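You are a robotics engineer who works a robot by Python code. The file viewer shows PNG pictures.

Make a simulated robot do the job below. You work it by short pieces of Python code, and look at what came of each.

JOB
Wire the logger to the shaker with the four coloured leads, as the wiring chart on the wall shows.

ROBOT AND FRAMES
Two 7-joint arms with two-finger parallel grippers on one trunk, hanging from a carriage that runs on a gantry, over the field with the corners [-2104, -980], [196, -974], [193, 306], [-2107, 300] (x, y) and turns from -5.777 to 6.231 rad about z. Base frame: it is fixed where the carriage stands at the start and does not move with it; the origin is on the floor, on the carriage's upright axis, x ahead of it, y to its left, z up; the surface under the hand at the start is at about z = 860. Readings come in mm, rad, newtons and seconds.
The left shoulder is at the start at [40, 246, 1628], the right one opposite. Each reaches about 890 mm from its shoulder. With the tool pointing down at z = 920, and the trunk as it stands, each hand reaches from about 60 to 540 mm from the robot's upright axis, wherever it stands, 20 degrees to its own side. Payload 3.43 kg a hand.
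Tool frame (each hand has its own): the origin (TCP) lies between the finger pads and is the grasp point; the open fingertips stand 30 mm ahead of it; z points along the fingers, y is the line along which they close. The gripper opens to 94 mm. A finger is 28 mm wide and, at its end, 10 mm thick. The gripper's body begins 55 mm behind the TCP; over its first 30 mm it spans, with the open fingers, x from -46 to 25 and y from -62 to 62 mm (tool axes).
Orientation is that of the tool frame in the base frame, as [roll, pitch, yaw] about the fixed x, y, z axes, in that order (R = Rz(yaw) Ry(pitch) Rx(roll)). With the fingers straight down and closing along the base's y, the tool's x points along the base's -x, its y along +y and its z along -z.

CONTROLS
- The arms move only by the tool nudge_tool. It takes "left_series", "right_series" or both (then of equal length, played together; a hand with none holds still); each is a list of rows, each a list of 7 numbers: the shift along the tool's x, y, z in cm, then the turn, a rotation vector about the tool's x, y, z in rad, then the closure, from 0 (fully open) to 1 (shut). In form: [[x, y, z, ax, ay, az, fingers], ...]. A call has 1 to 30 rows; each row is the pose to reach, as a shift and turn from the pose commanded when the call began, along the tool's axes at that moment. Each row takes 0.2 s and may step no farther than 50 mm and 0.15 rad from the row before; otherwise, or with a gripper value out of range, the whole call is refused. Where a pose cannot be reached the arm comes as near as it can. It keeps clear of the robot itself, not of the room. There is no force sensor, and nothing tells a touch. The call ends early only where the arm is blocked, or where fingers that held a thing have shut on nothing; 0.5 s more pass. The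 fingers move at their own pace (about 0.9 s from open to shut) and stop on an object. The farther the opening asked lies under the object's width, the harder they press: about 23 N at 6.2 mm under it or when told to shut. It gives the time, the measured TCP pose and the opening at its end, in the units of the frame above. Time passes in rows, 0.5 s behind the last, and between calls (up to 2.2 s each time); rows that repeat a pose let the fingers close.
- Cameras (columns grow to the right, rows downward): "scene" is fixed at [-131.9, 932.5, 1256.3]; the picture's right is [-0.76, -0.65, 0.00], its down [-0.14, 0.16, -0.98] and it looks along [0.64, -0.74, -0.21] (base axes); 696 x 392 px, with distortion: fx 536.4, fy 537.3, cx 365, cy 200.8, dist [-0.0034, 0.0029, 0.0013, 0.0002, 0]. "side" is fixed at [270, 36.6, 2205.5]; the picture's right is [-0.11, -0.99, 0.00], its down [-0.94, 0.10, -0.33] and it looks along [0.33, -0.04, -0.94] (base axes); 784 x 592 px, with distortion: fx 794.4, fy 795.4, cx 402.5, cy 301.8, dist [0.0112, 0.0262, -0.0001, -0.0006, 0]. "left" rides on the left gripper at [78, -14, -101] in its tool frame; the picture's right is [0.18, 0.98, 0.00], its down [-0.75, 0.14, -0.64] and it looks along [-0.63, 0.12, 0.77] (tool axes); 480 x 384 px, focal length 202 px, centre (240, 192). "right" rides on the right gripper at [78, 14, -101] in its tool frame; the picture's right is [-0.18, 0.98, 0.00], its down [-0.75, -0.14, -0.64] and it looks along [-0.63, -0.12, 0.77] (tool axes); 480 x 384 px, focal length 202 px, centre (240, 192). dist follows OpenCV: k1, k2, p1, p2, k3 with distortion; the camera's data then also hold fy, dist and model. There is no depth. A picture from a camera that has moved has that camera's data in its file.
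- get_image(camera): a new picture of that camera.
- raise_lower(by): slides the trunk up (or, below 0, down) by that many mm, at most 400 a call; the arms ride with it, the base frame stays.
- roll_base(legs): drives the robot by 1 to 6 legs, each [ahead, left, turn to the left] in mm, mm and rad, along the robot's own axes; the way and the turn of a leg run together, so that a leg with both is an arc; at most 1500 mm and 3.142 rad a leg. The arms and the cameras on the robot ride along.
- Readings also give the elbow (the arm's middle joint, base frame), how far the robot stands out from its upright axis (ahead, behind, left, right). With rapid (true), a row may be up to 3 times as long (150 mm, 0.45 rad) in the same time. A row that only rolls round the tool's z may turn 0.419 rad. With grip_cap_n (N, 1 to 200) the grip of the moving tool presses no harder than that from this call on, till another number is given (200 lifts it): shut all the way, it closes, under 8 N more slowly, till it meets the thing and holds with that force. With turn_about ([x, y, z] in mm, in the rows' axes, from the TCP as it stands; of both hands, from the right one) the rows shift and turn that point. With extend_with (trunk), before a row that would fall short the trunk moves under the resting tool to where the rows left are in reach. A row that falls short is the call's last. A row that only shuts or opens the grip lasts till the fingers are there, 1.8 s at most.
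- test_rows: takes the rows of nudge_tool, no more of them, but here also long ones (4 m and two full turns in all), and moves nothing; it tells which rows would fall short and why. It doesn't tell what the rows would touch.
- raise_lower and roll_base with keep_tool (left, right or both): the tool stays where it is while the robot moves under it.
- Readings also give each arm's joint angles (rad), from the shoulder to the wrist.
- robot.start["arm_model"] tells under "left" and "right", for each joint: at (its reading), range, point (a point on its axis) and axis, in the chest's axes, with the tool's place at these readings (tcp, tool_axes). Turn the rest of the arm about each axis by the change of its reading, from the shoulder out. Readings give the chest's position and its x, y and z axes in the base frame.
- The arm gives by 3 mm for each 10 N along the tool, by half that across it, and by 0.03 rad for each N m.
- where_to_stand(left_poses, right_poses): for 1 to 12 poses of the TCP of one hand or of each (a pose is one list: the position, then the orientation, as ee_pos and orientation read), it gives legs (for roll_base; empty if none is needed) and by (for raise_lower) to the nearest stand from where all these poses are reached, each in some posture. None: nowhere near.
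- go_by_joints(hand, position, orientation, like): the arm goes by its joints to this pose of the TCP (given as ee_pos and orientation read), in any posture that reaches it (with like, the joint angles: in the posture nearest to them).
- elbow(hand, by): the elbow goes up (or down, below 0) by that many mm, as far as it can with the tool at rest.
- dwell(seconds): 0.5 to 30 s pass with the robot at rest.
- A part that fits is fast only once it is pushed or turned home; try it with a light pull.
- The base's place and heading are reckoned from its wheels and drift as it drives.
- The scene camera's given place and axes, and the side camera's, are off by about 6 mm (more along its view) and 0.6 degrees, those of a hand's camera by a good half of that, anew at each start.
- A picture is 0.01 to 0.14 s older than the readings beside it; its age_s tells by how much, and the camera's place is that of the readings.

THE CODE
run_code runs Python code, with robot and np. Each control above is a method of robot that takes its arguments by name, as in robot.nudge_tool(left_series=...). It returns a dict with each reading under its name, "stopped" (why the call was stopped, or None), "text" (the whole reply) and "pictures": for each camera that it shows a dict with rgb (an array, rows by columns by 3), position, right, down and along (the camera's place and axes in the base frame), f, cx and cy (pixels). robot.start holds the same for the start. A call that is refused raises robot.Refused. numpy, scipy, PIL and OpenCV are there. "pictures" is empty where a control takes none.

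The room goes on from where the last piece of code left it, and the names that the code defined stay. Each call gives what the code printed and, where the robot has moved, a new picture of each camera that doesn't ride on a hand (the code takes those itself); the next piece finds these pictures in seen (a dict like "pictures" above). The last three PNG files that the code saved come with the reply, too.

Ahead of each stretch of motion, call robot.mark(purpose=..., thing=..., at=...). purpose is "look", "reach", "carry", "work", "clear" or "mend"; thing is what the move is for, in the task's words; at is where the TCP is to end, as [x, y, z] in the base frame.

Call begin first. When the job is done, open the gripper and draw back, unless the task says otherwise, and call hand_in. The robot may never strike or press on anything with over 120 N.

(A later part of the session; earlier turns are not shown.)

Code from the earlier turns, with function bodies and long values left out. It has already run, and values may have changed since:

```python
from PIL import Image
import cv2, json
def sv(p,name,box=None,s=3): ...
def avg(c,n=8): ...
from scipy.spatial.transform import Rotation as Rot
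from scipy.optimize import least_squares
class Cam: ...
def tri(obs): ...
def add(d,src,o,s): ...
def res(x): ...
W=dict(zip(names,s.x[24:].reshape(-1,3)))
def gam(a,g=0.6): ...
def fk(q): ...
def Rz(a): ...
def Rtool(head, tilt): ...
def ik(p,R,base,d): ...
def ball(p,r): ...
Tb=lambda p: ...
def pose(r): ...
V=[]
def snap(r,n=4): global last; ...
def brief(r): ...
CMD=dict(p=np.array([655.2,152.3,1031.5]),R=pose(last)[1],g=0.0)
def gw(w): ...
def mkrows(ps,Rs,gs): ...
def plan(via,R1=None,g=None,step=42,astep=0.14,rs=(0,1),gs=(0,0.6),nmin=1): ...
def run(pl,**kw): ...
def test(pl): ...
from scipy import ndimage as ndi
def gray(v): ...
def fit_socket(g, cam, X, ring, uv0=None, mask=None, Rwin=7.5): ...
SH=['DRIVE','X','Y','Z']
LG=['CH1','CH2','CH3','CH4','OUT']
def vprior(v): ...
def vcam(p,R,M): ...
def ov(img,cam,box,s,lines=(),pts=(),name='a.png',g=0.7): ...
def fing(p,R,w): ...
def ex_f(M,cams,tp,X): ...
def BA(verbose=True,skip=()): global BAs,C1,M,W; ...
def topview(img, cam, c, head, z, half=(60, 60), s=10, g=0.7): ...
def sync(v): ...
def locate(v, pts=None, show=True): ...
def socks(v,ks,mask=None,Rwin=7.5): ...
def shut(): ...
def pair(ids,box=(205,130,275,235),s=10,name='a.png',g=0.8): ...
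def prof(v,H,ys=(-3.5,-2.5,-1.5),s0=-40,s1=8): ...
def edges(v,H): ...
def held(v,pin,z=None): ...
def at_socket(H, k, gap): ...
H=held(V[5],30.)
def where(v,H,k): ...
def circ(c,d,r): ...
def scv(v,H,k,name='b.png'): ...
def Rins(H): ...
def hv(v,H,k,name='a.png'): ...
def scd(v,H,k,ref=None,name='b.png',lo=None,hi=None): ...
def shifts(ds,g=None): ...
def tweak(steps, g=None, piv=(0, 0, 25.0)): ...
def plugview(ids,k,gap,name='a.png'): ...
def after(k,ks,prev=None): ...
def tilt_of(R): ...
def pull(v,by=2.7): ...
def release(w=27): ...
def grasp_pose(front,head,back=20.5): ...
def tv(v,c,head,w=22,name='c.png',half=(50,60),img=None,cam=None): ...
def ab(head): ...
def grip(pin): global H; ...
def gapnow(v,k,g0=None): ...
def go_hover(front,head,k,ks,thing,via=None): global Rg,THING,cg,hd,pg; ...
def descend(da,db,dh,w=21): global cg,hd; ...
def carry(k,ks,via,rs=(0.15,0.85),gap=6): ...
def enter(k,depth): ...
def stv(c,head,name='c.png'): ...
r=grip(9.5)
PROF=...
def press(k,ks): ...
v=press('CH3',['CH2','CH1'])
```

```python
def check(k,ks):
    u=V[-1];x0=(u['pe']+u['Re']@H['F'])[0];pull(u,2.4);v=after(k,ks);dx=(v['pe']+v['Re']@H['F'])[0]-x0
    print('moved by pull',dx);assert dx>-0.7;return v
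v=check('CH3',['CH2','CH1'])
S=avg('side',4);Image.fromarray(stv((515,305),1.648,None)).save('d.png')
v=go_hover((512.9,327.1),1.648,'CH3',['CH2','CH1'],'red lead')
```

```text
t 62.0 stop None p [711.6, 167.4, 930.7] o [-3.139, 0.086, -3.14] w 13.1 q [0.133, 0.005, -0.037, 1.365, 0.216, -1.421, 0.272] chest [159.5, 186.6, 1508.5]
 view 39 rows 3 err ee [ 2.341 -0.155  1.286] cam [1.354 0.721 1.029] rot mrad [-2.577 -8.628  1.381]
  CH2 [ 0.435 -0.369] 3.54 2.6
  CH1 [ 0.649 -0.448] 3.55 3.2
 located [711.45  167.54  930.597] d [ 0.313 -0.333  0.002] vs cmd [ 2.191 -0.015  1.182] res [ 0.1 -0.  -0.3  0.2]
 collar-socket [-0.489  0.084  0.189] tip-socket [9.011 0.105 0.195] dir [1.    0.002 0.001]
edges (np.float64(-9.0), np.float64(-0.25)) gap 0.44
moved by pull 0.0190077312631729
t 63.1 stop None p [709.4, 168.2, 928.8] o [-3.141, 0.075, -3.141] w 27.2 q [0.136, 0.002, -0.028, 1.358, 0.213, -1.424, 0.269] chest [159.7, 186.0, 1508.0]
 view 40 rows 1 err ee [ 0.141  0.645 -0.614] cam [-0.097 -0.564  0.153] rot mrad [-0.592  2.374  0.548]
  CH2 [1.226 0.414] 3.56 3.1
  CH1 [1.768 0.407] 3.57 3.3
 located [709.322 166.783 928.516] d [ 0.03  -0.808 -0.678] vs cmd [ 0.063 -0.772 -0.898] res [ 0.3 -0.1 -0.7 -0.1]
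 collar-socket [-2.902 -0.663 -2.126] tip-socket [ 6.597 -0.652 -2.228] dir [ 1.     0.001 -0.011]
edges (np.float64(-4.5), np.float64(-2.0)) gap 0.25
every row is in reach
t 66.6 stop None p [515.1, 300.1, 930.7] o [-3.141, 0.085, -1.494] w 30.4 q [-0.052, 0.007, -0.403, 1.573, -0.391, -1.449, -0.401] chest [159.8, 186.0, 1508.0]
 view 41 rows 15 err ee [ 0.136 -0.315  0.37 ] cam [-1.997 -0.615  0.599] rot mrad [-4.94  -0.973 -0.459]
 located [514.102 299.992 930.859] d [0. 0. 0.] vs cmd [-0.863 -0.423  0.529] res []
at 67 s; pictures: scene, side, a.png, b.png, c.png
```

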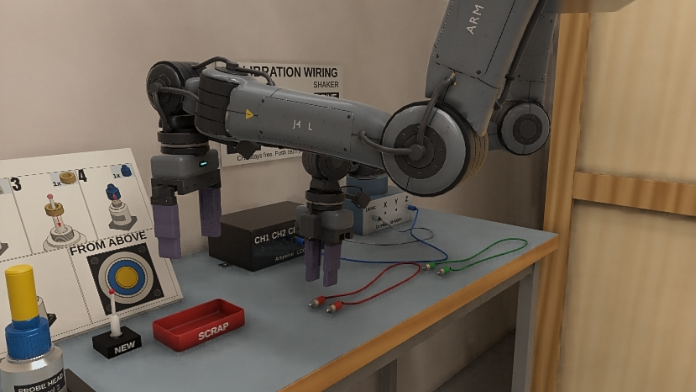

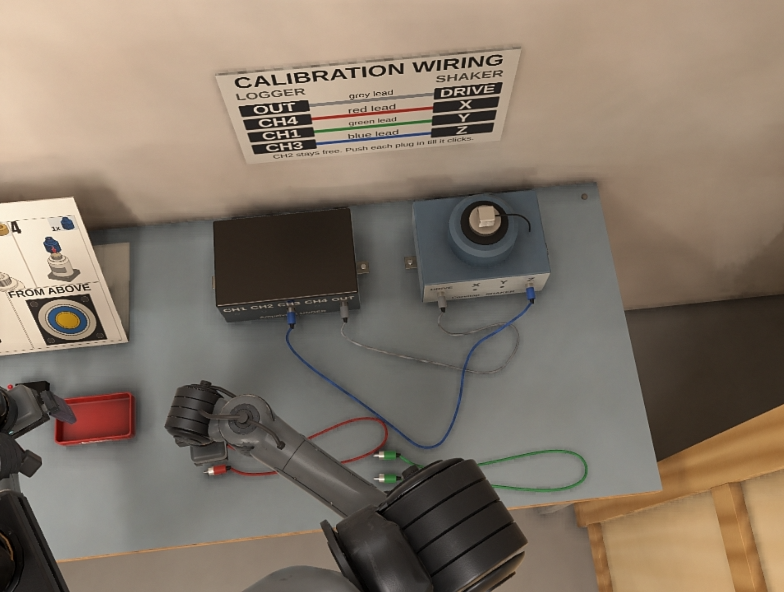

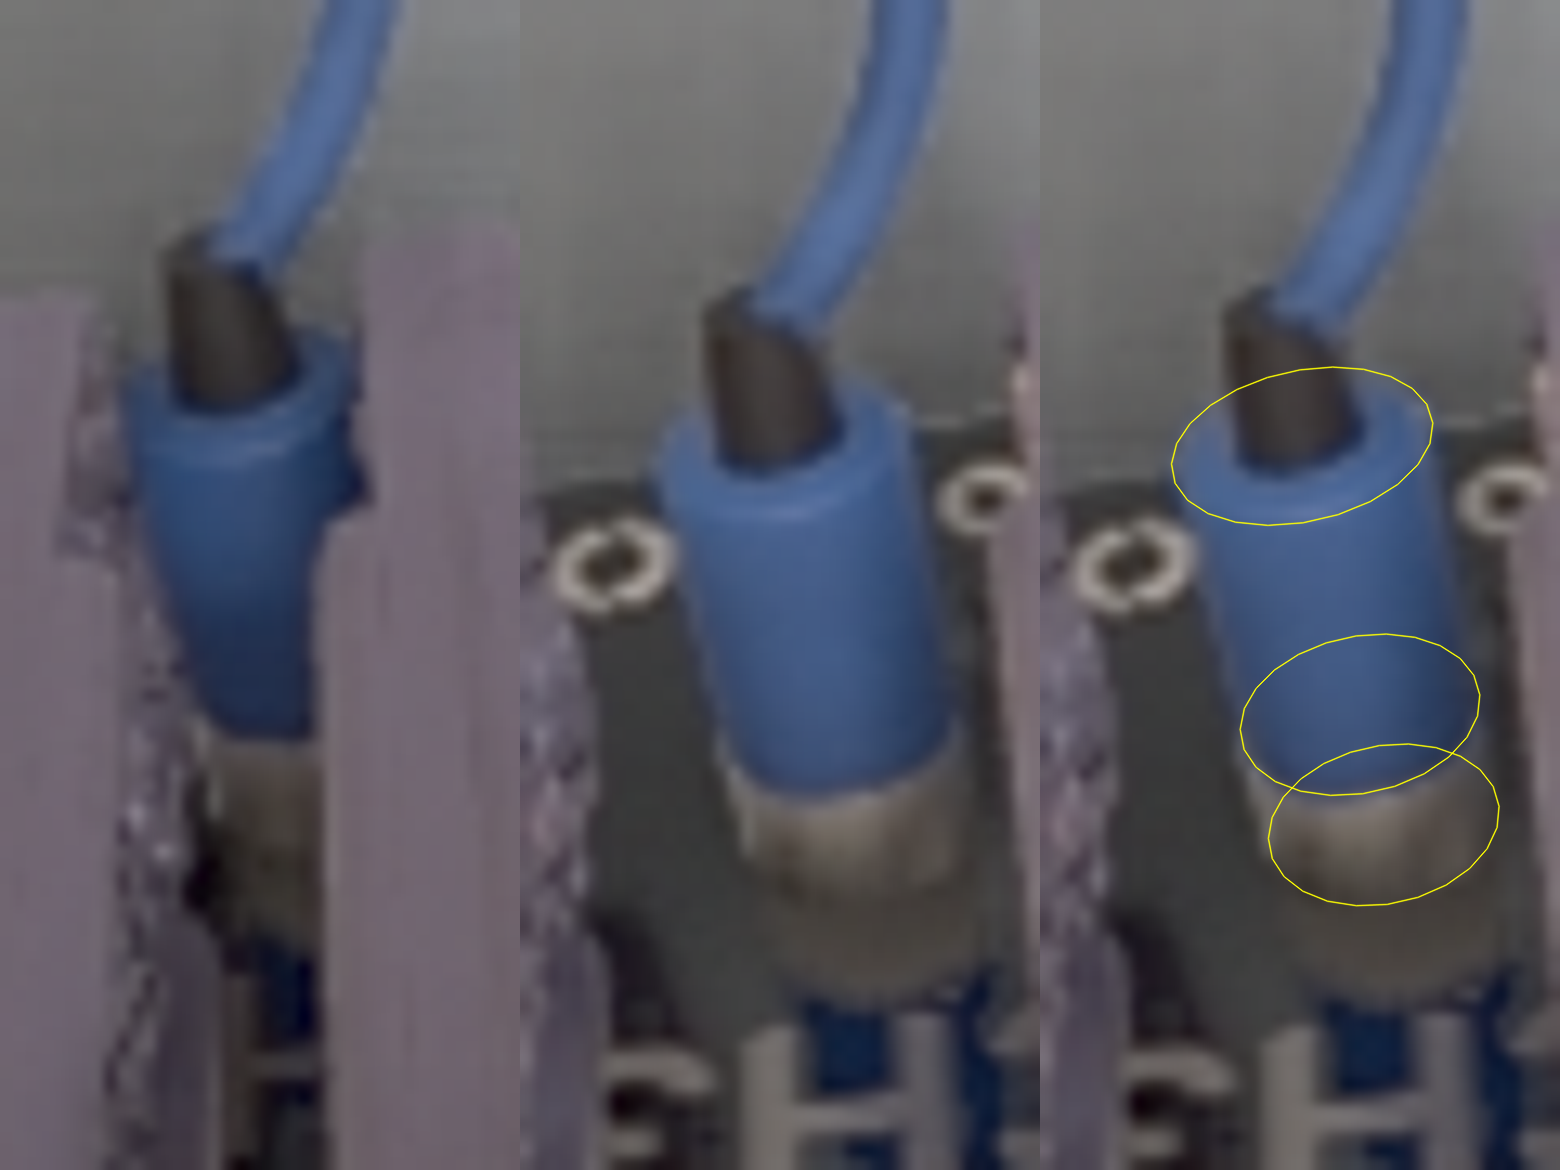

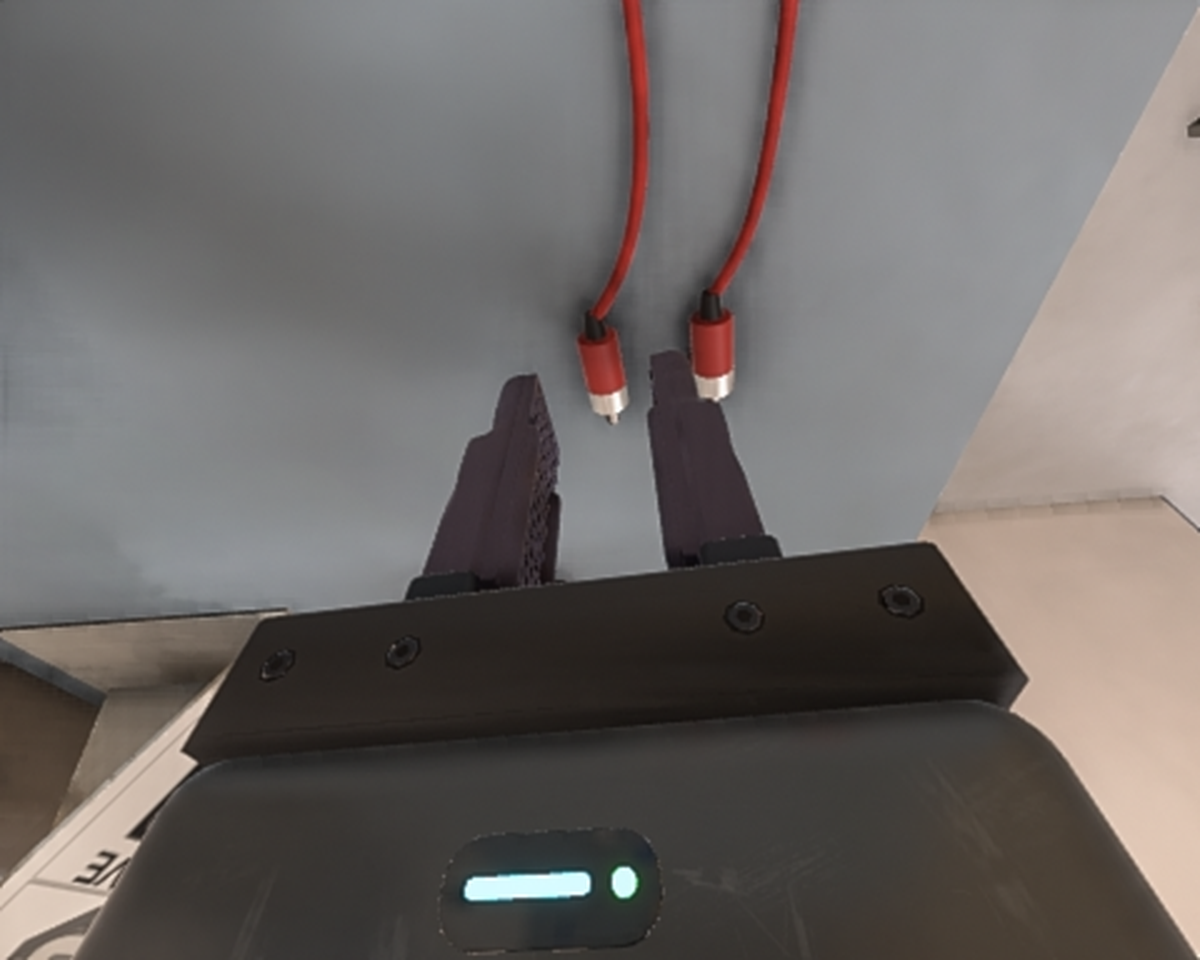

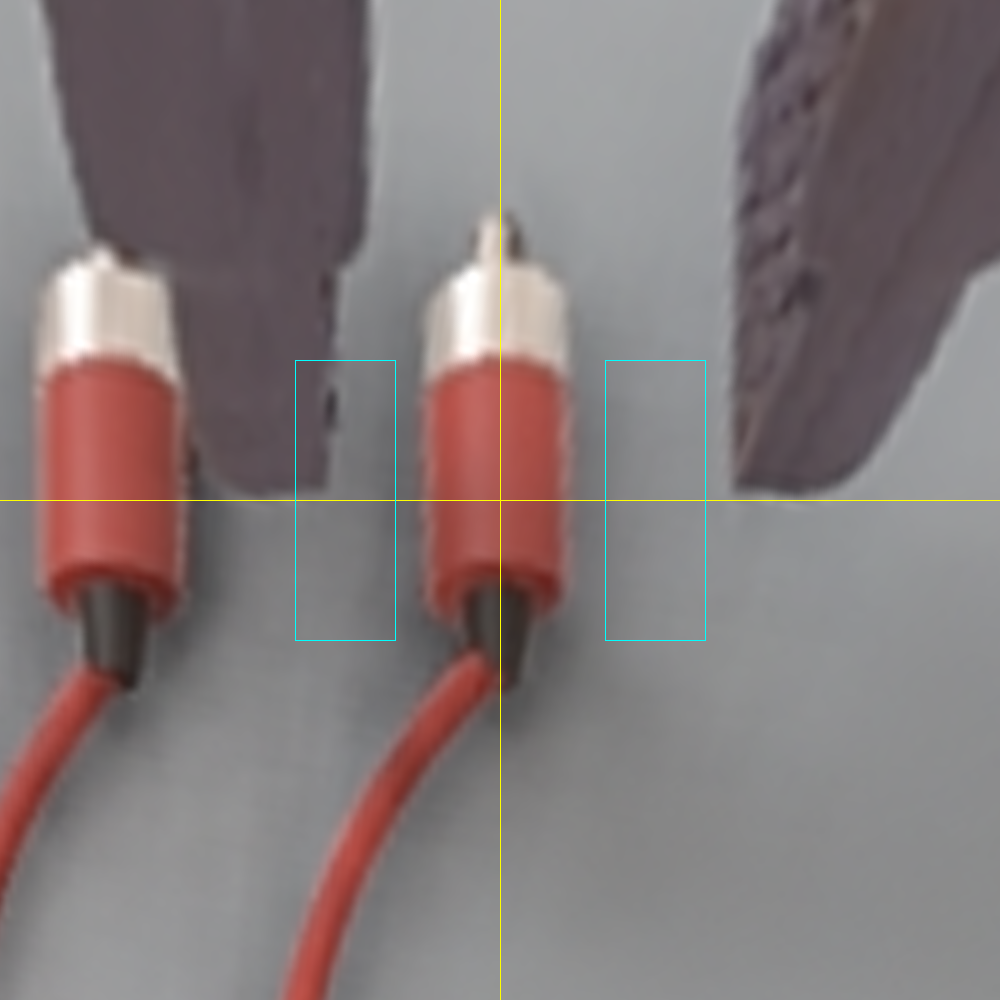

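```python
v=descend(-1.3,-0.3,0,23)
assert np.linalg.norm(v['pe']-CMD['p'])<2.5
r=grip(9.5)
assert 12.5<r['right_gripper_width']<14.5
v=carry('X',['Y'],lambda pp:[[590,150,975],pp+[-34,45,20]],rs=(0.1,0.75))
sv(v['img'],'c.png',None,3)
```

```text
t 67.7 stop None p [514.9, 303.7, 895.1] o [-3.141, 0.085, -1.494] w 22.9 q [-0.009, 0.03, -0.456, 1.44, -0.354, -1.339, -0.387] chest [159.8, 186.1, 1508.0]
 view 42 rows 4 err ee [0.443 0.616 0.77 ] cam [-1.389 -0.484 -0.001] rot mrad [-4.94  -0.973 -0.459]
 located [514.041 303.198 894.764] d [0. 0. 0.] vs cmd [-0.416  0.114  0.434] res []
t 68.4 stop None p [514.9, 303.7, 895.0] o [-3.141, 0.085, -1.494] w 13.2 q [-0.009, 0.03, -0.457, 1.44, -0.354, -1.339, -0.387] chest [159.8, 186.1, 1508.0]
 view 43 rows 1 err ee [0.443 0.616 0.67 ] cam [-1.389 -0.484 -0.101] rot mrad [-4.94  -0.973 -0.459]
held: G z 25.408485985071184 edges (np.float64(-9.5), np.float64(-1.25)) F [-19.055   0.     27.048] d [-0.996  0.     0.086] edges now (np.float64(-8.5), np.float64(-0.5))
every row is in reach
t 72.3 stop None p [695.5, -154.6, 930.9] o [-3.137, 0.085, 3.14] w 13.1 q [0.033, 0.014, 0.834, 1.485, -0.08, -1.435, -0.297] chest [159.7, 186.1, 1508.0]
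 view 44 rows 17 err ee [-0.775  0.694  0.11 ] cam [-0.403  1.092  0.395] rot mrad [-4.575  0.831 -1.984]
(np.float64(-8.75), np.float64(-0.5))
  Y [10.155 -0.765] 11.39 6.8
 located [ 695.722 -154.432  931.08 ] d [0. 0. 0.] vs cmd [-0.553  0.862  0.29 ] res []
 collar-socket [-16.054   0.687   0.289] tip-socket [-6.554  0.668  0.289] dir [ 1.    -0.002 -0.   ]
at 73 s; pictures: scene, side, a.png, b.png, c.png
```

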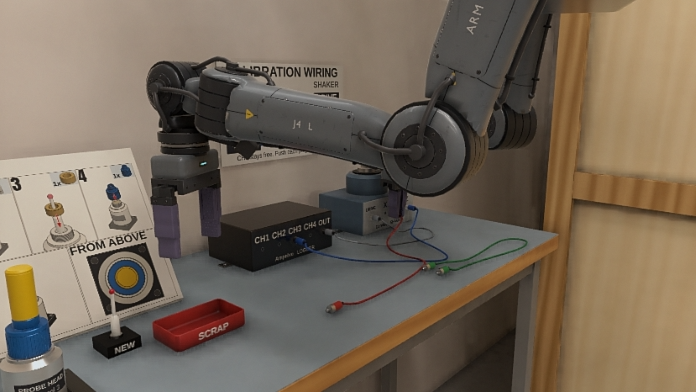

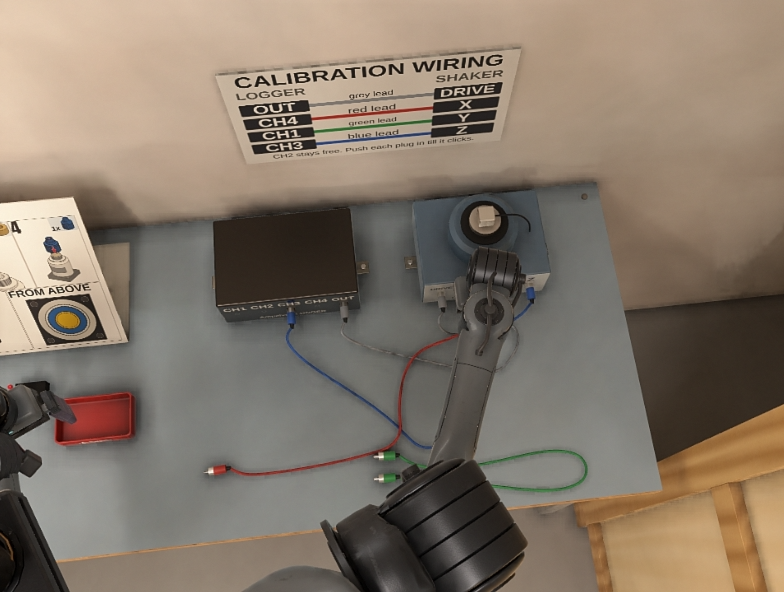

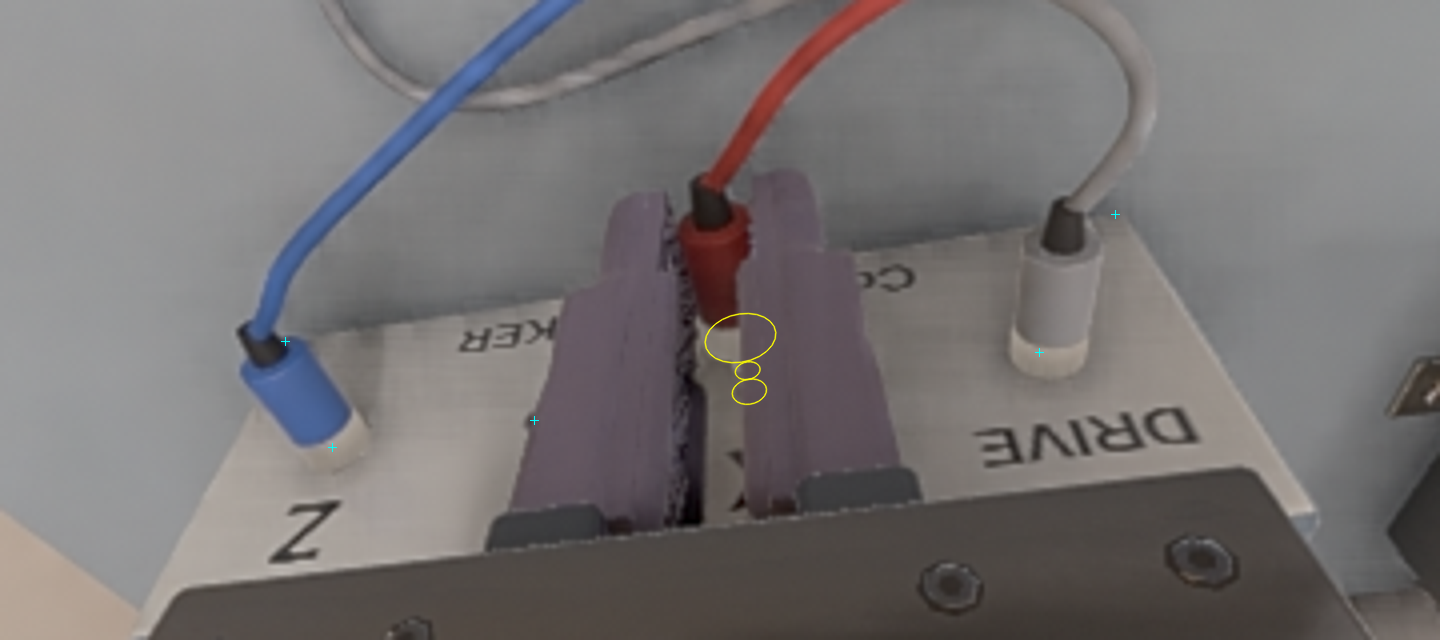

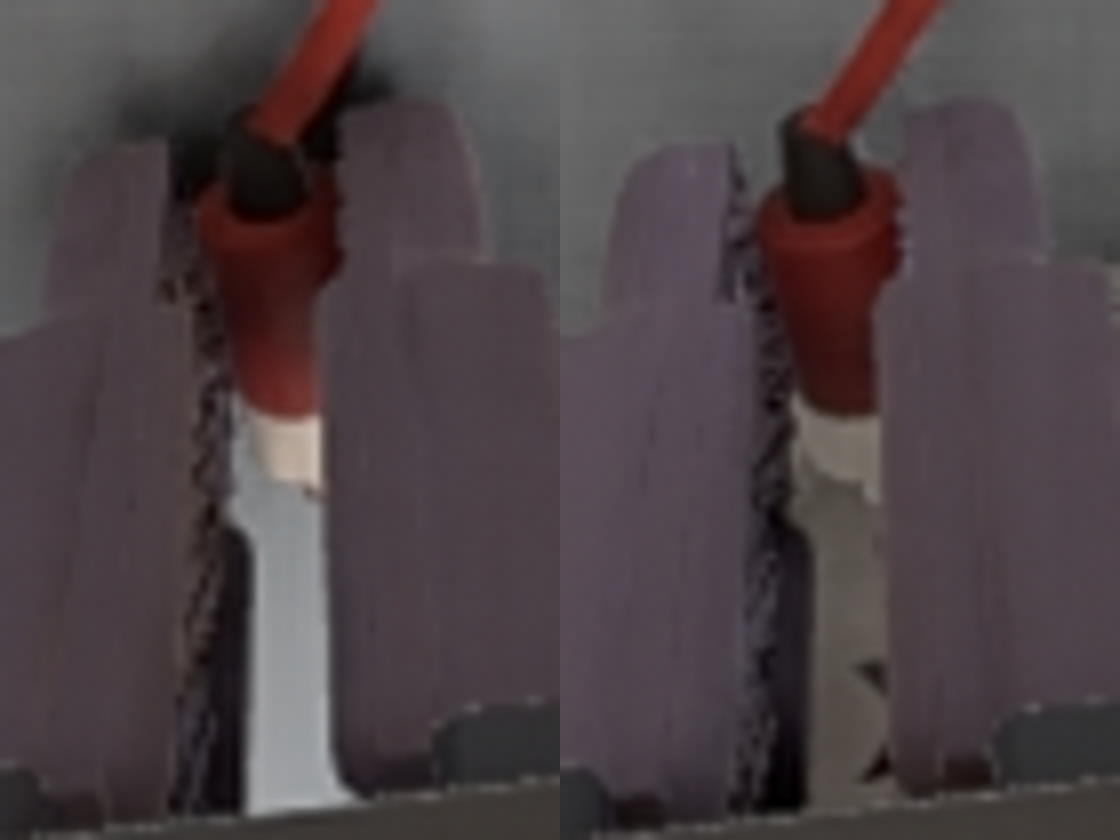

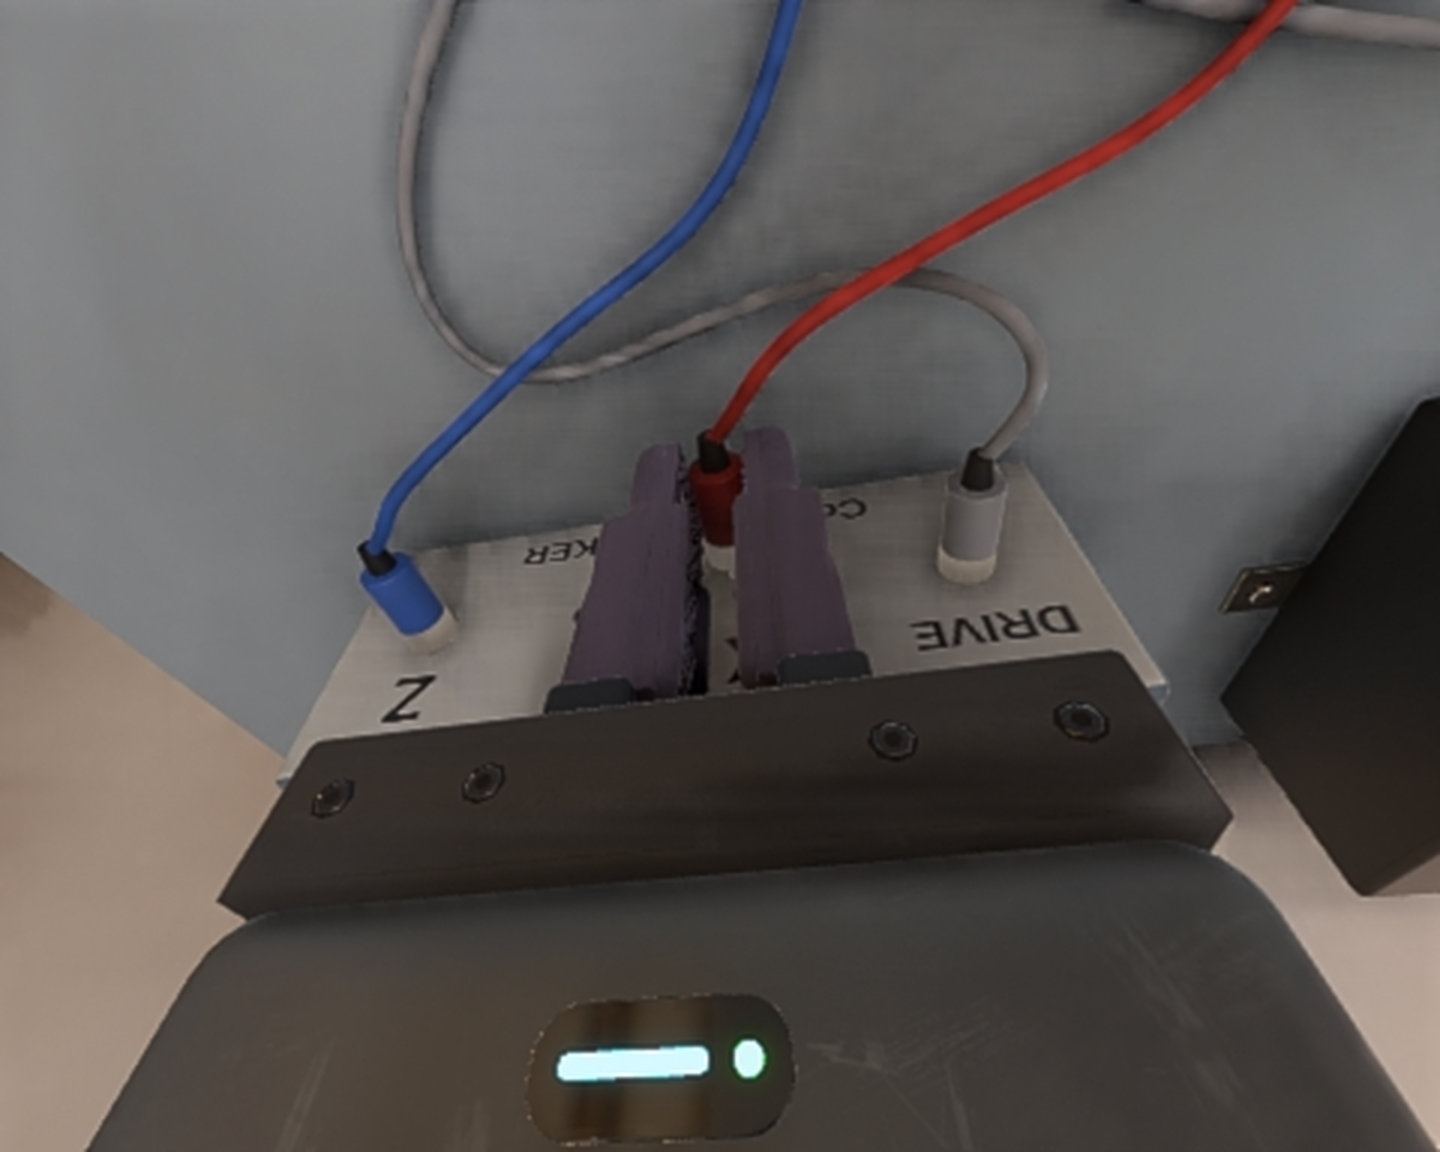

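```python
def panel(v,y0,y1,z0=862,z1=950,s=5,x=733.0):
    zz,yy=np.mgrid[z1:z0:-1/s,y0:y1:-1/s]
    uv=(v['ce'].proj(np.c_[np.full(zz.size,x),yy.ravel(),zz.ravel()])-0.5).reshape(*zz.shape,2).astype(np.float32)
    return cv2.remap(gam(v['img']['f32'],.8),uv[...,0],uv[...,1],cv2.INTER_CUBIC)
Image.fromarray(np.vstack([panel(V[i],-60,-285,892,945,s=5) for i in (3,16,24,33,44)])).save('a.png')
Image.fromarray(np.vstack([panel(V[i],290,45,892,945,s=5,x=732.6) for i in (24,37,40)])).save('b.png')
```

```text
at 73 s; pictures: a.png, b.png
```

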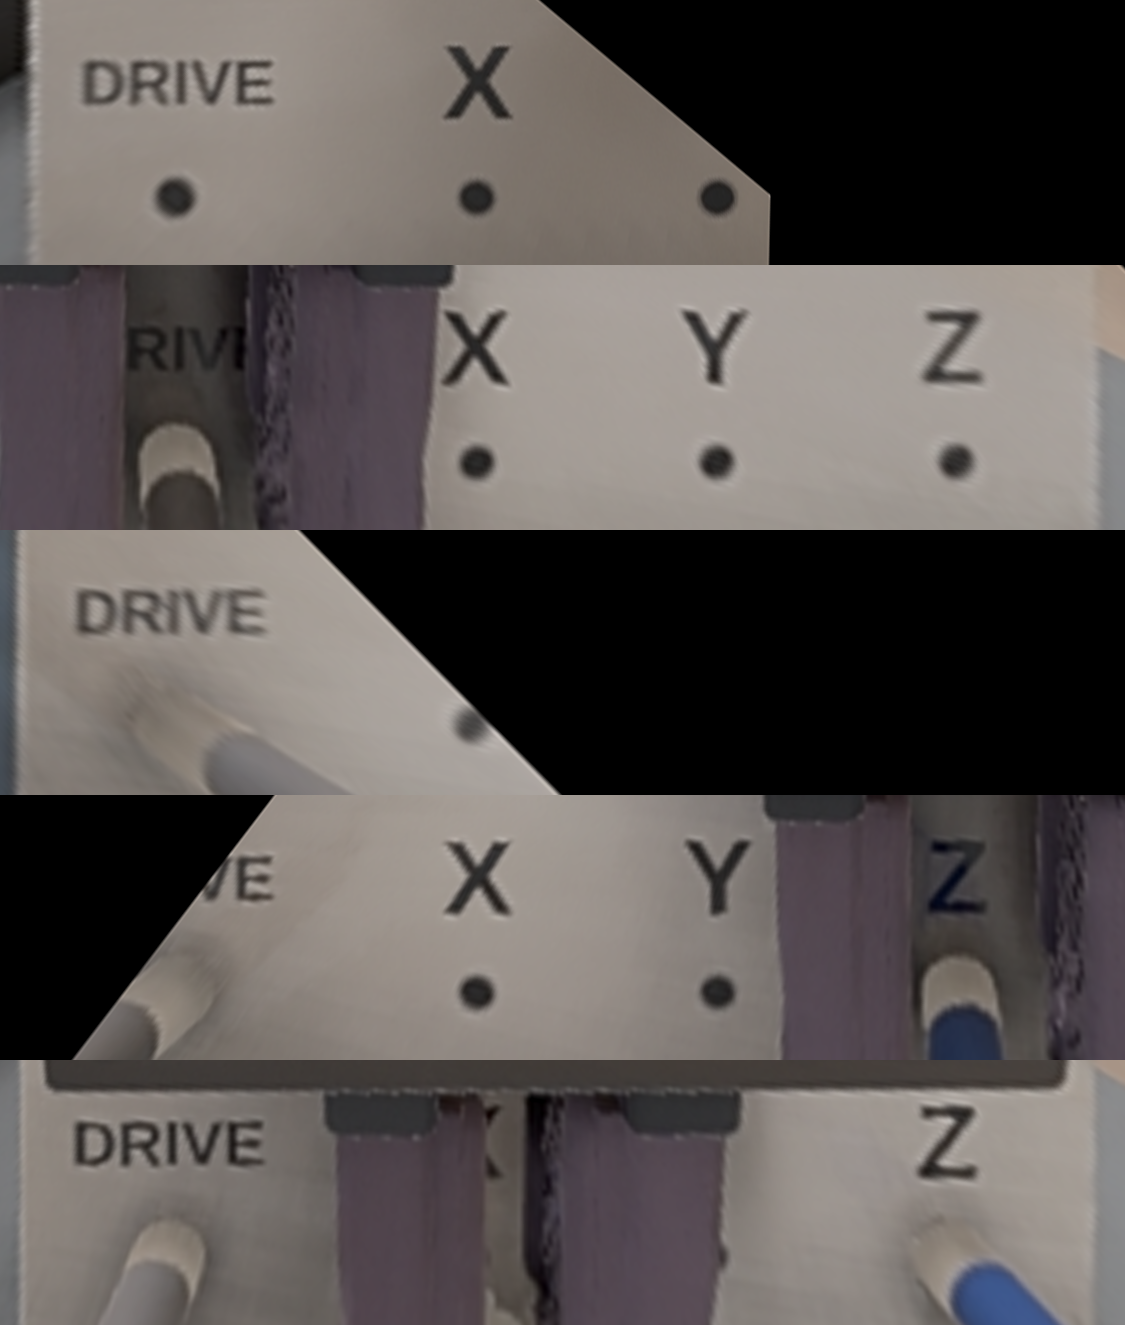

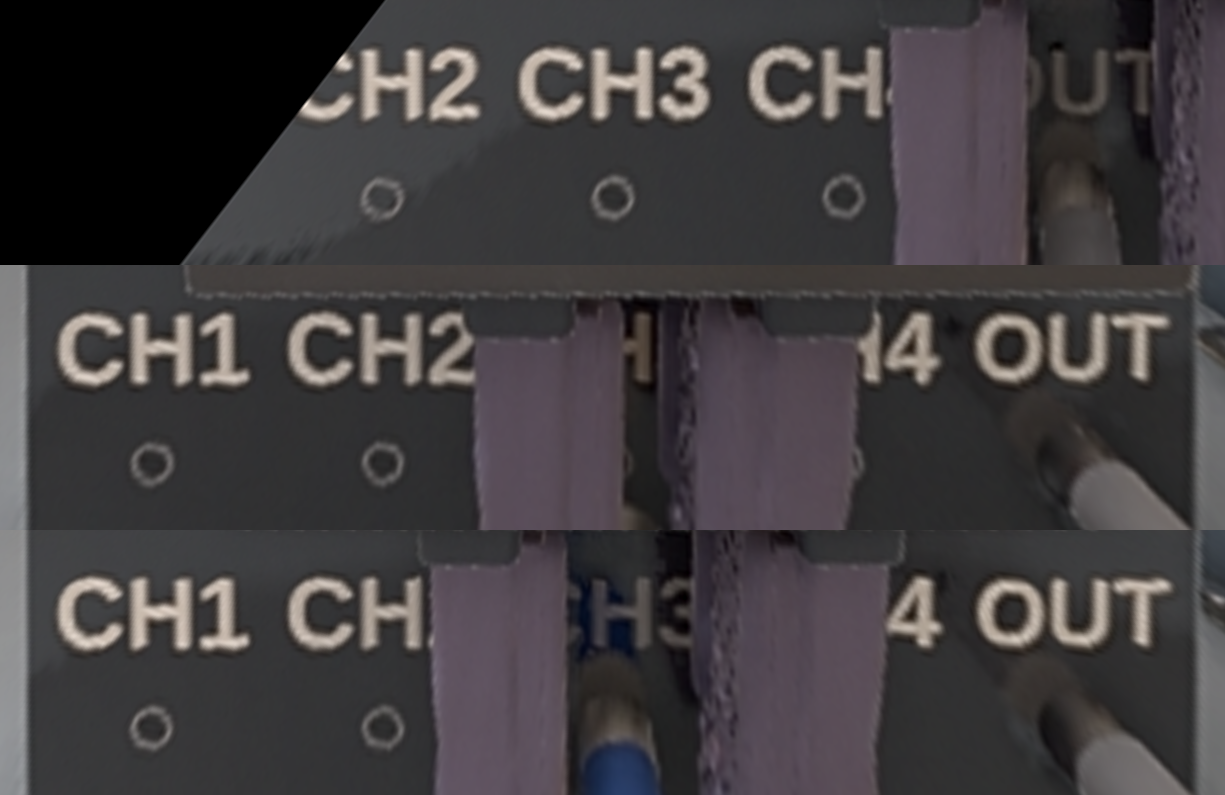

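```python
TP={}
def mktp(k,i,hy,hz=9.5):
    c=W[k]+[0.3,0,23];zz,yy=np.mgrid[-hz:hz:0.5,-hy:hy:0.5];X=c+np.c_[0*zz.ravel(),yy.ravel(),zz.ravel()]
    uv=V[i]['ce'].proj(X)-0.5;W['t'+k]=c;TP['t'+k]=(X,ndi.map_coordinates(ndi.gaussian_filter(gray(V[i]),0.6),uv.T[::-1],order=3))
for a in (('DRIVE',3,22,7),('Z',16,9),('X',33,9),('Y',16,9),('OUT',40,21),('CH1',40,21),('CH3',24,21)): mktp(*a)
def match(v,k):
    c=vcam(*vprior(v),M);X,T=TP[k];uv=c.proj(X)-0.5;g=ndi.spline_filter(ndi.gaussian_filter(gray(v),0.6))
    B=np.c_[np.ones(len(X)),X[:,1:]-X[:,1:].mean(0)];Q=np.linalg.qr(B)[0]
    def nz(a): a=a-Q@(Q.T@a);return a/np.linalg.norm(a)
    Tn=nz(T);f=lambda s:nz(ndi.map_coordinates(g,(uv+s).T[::-1],order=3,prefilter=False,mode='nearest'))-Tn
    s0=min(([a,b] for a in np.arange(-3,3.1,1) for b in np.arange(-3,3.1,1)),key=lambda s:(f(np.array(s))**2).sum())
    s=least_squares(f,np.array(s0)+0.01);print(' ',k,s.x,'ncc',round(1-s.cost,3))
    if s.cost<0.2: v['obs'][k]=c.proj(W[k])+s.x
socks0=socks
def socks(v,ks):
    socks0(v,[k for k in ks if k[0]!='t'])
    for k in ks:
        if k[0]=='t': match(v,k)
def locate(v,show=True):
    p0,R0=vprior(v);o=v['obs'];ks=[k for k in o if k in W]
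    def f(x):
        c=vcam(p0+x[:3],Rot.from_rotvec(x[3:]).as_matrix()@R0,M)
        return np.r_[x/[.6,.6,.6,.0008,.0008,.0008],np.ravel([(c.proj(W[k])-o[k])/(0.22 if (k in SH+LG or k[0]=='t') else 0.7) for k in ks])]
    s=least_squares(f,np.zeros(6),x_scale='jac',loss='soft_l1',f_scale=2)
    v['pe']=p0+s.x[:3];v['Re']=Rot.from_rotvec(s.x[3:]).as_matrix()@R0;v['ce']=vcam(v['pe'],v['Re'],M)
    if show: print(' located',v['pe'],'d',s.x[:3],'vs cmd',v['pe']-v['cmd']['p'],'res',s.fun[6:].round(1))
v=V[-1];socks(v,['tDRIVE','tZ']);locate(v);F,d=where(v,H,'X')
assert len(v['obs'])==2 and np.abs((F-W['X'])[1:]).max()<1.5
v=press('X',['tDRIVE','tZ'])
```

```text
tDRIVE [ 2.118 -0.407] ncc 0.965
  tZ [ 1.568 -0.193] ncc 0.985
 located [ 695.829 -155.874  931.075] d [ 0.107 -1.442 -0.006] vs cmd [-0.445 -0.58   0.284] res [-0.3  0.3 -0.1 -0.2]
 collar-socket [-15.947  -0.756   0.284] tip-socket [-6.447 -0.778  0.283] dir [ 1.    -0.002 -0.   ]
 collar-socket [-15.947  -0.756   0.284] tip-socket [-6.447 -0.778  0.283] dir [ 1.    -0.002 -0.   ]
t 74.8 stop None p [712.0, -154.5, 930.6] o [3.141, 0.086, 3.132] w 13.1 q [0.073, 0.049, 0.819, 1.429, -0.072, -1.431, -0.286] chest [156.3, 185.5, 1507.8]
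 view 45 rows 9 err ee [-10.005   0.596  -5.163] cam [-10.445   0.424  -3.763] rot mrad [ 0.737 30.825 -9.532]
  tDRIVE [ 0.315 -0.261] ncc 0.957
  tZ [ 0.466 -0.248] ncc 0.986
 located [ 711.754 -154.846  931.494] d [-0.017 -0.274  0.204] vs cmd [-10.251   0.25   -4.269] res [-0.   0.  -0.1  0. ]
 collar-socket [-0.028  0.262  0.698] tip-socket [9.472 0.187 0.696] dir [ 1.    -0.008 -0.   ]
edges (np.float64(-8.75), np.float64(-0.25)) gap -0.42
at 75 s; pictures: scene, side, a.png
```

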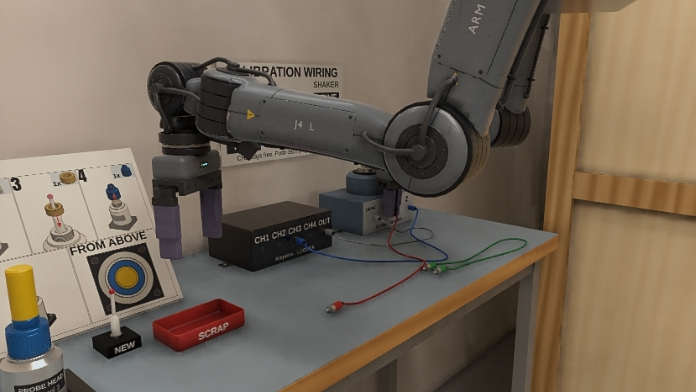

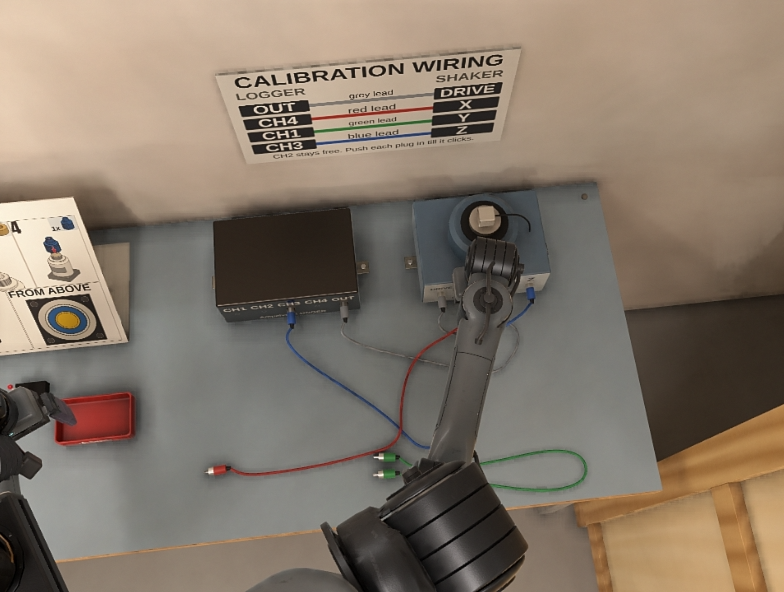

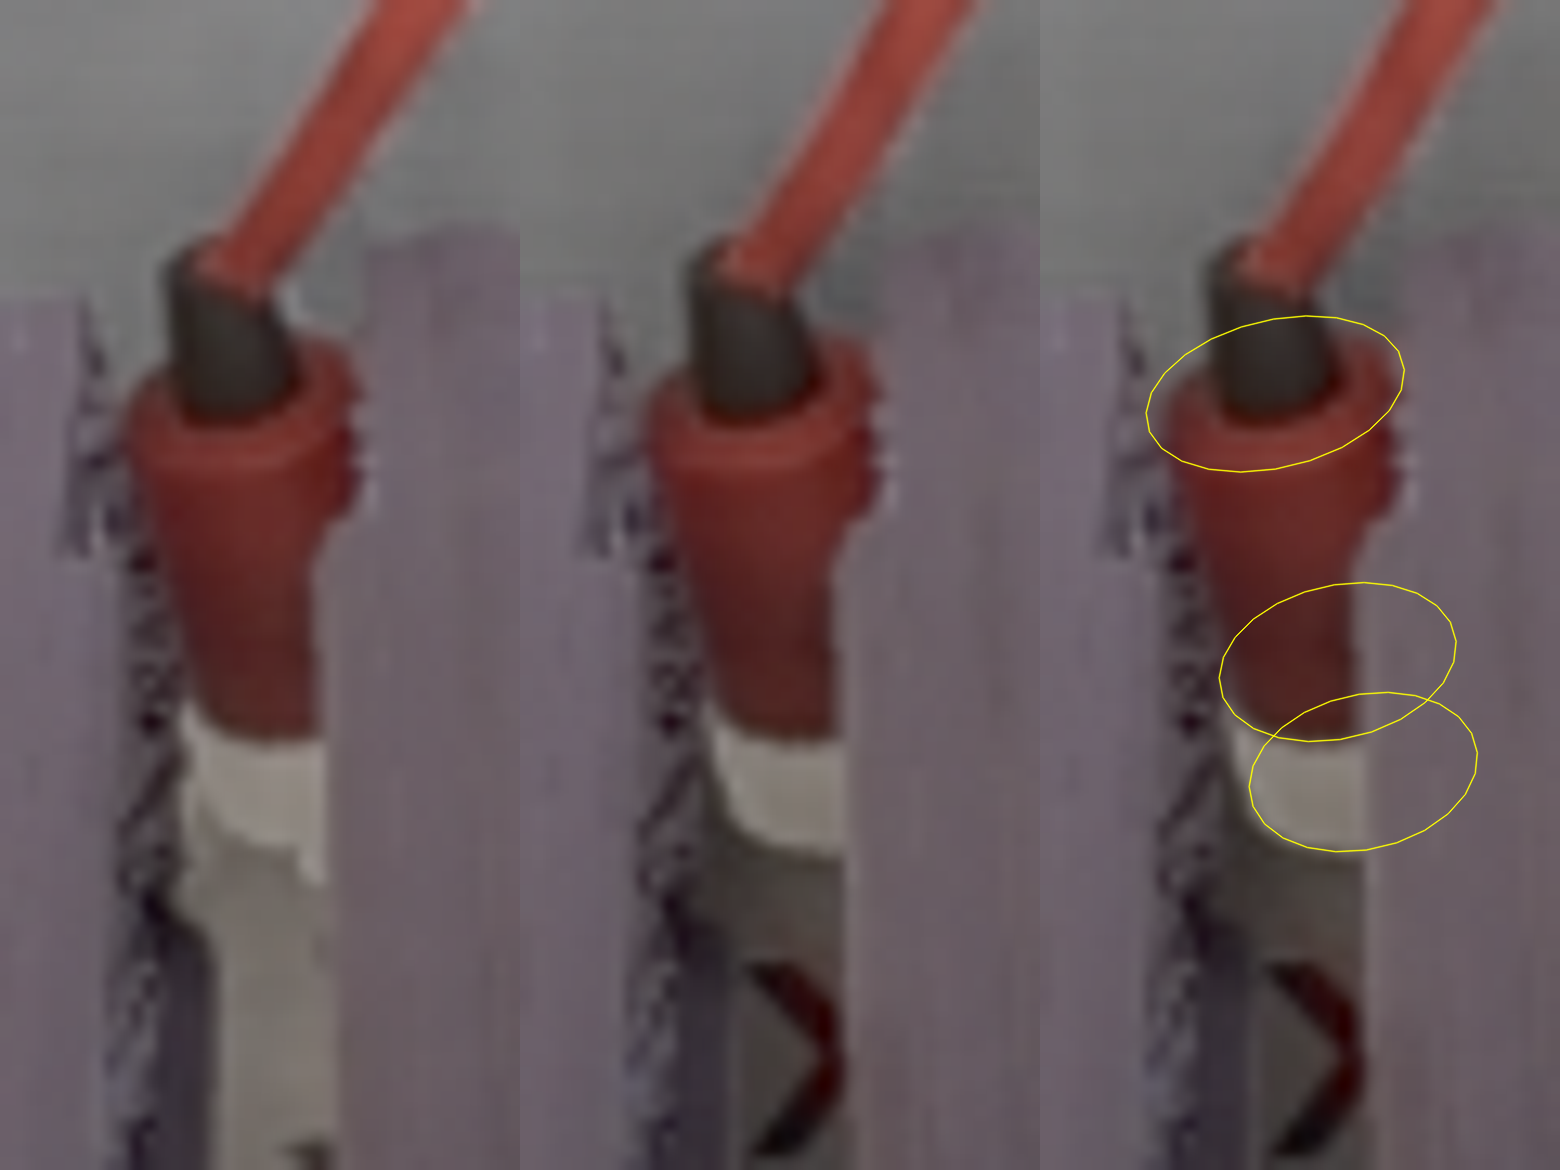

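```python
v=check('X',['tDRIVE','tZ'])
S=avg('side',4);Image.fromarray(np.hstack([stv((475.8,303.7),1.673,None)[150:850,150:850],stv((450,20),1.49,None)[150:850,50:950]])).save('d.png')
```

```text
t 75.8 stop None p [712.0, -154.5, 930.5] o [-3.14, 0.088, 3.137] w 13.1 q [0.065, 0.04, 0.822, 1.44, -0.077, -1.429, -0.291] chest [159.5, 186.4, 1508.1]
 view 46 rows 3 err ee [2.496 0.381 0.074] cam [ 2.312 -0.48   0.977] rot mrad [-1.606 -8.437 -4.726]
  tDRIVE [-0.227 -0.245] ncc 0.955
  tZ [ 0.493 -0.397] ncc 0.98
 located [ 711.712 -154.921  931.42 ] d [-0.208 -0.047  0.466] vs cmd [ 2.208 -0.04   0.993] res [ 0.1 -0.1 -0.2  0.2]
 collar-socket [-0.007  0.258  0.677] tip-socket [9.493 0.227 0.698] dir [ 1.    -0.003  0.002]
edges (np.float64(-8.75), np.float64(-0.25)) gap -0.34
moved by pull 0.020385265043387335
at 76 s; pictures: scene, side, a.png, d.png
```

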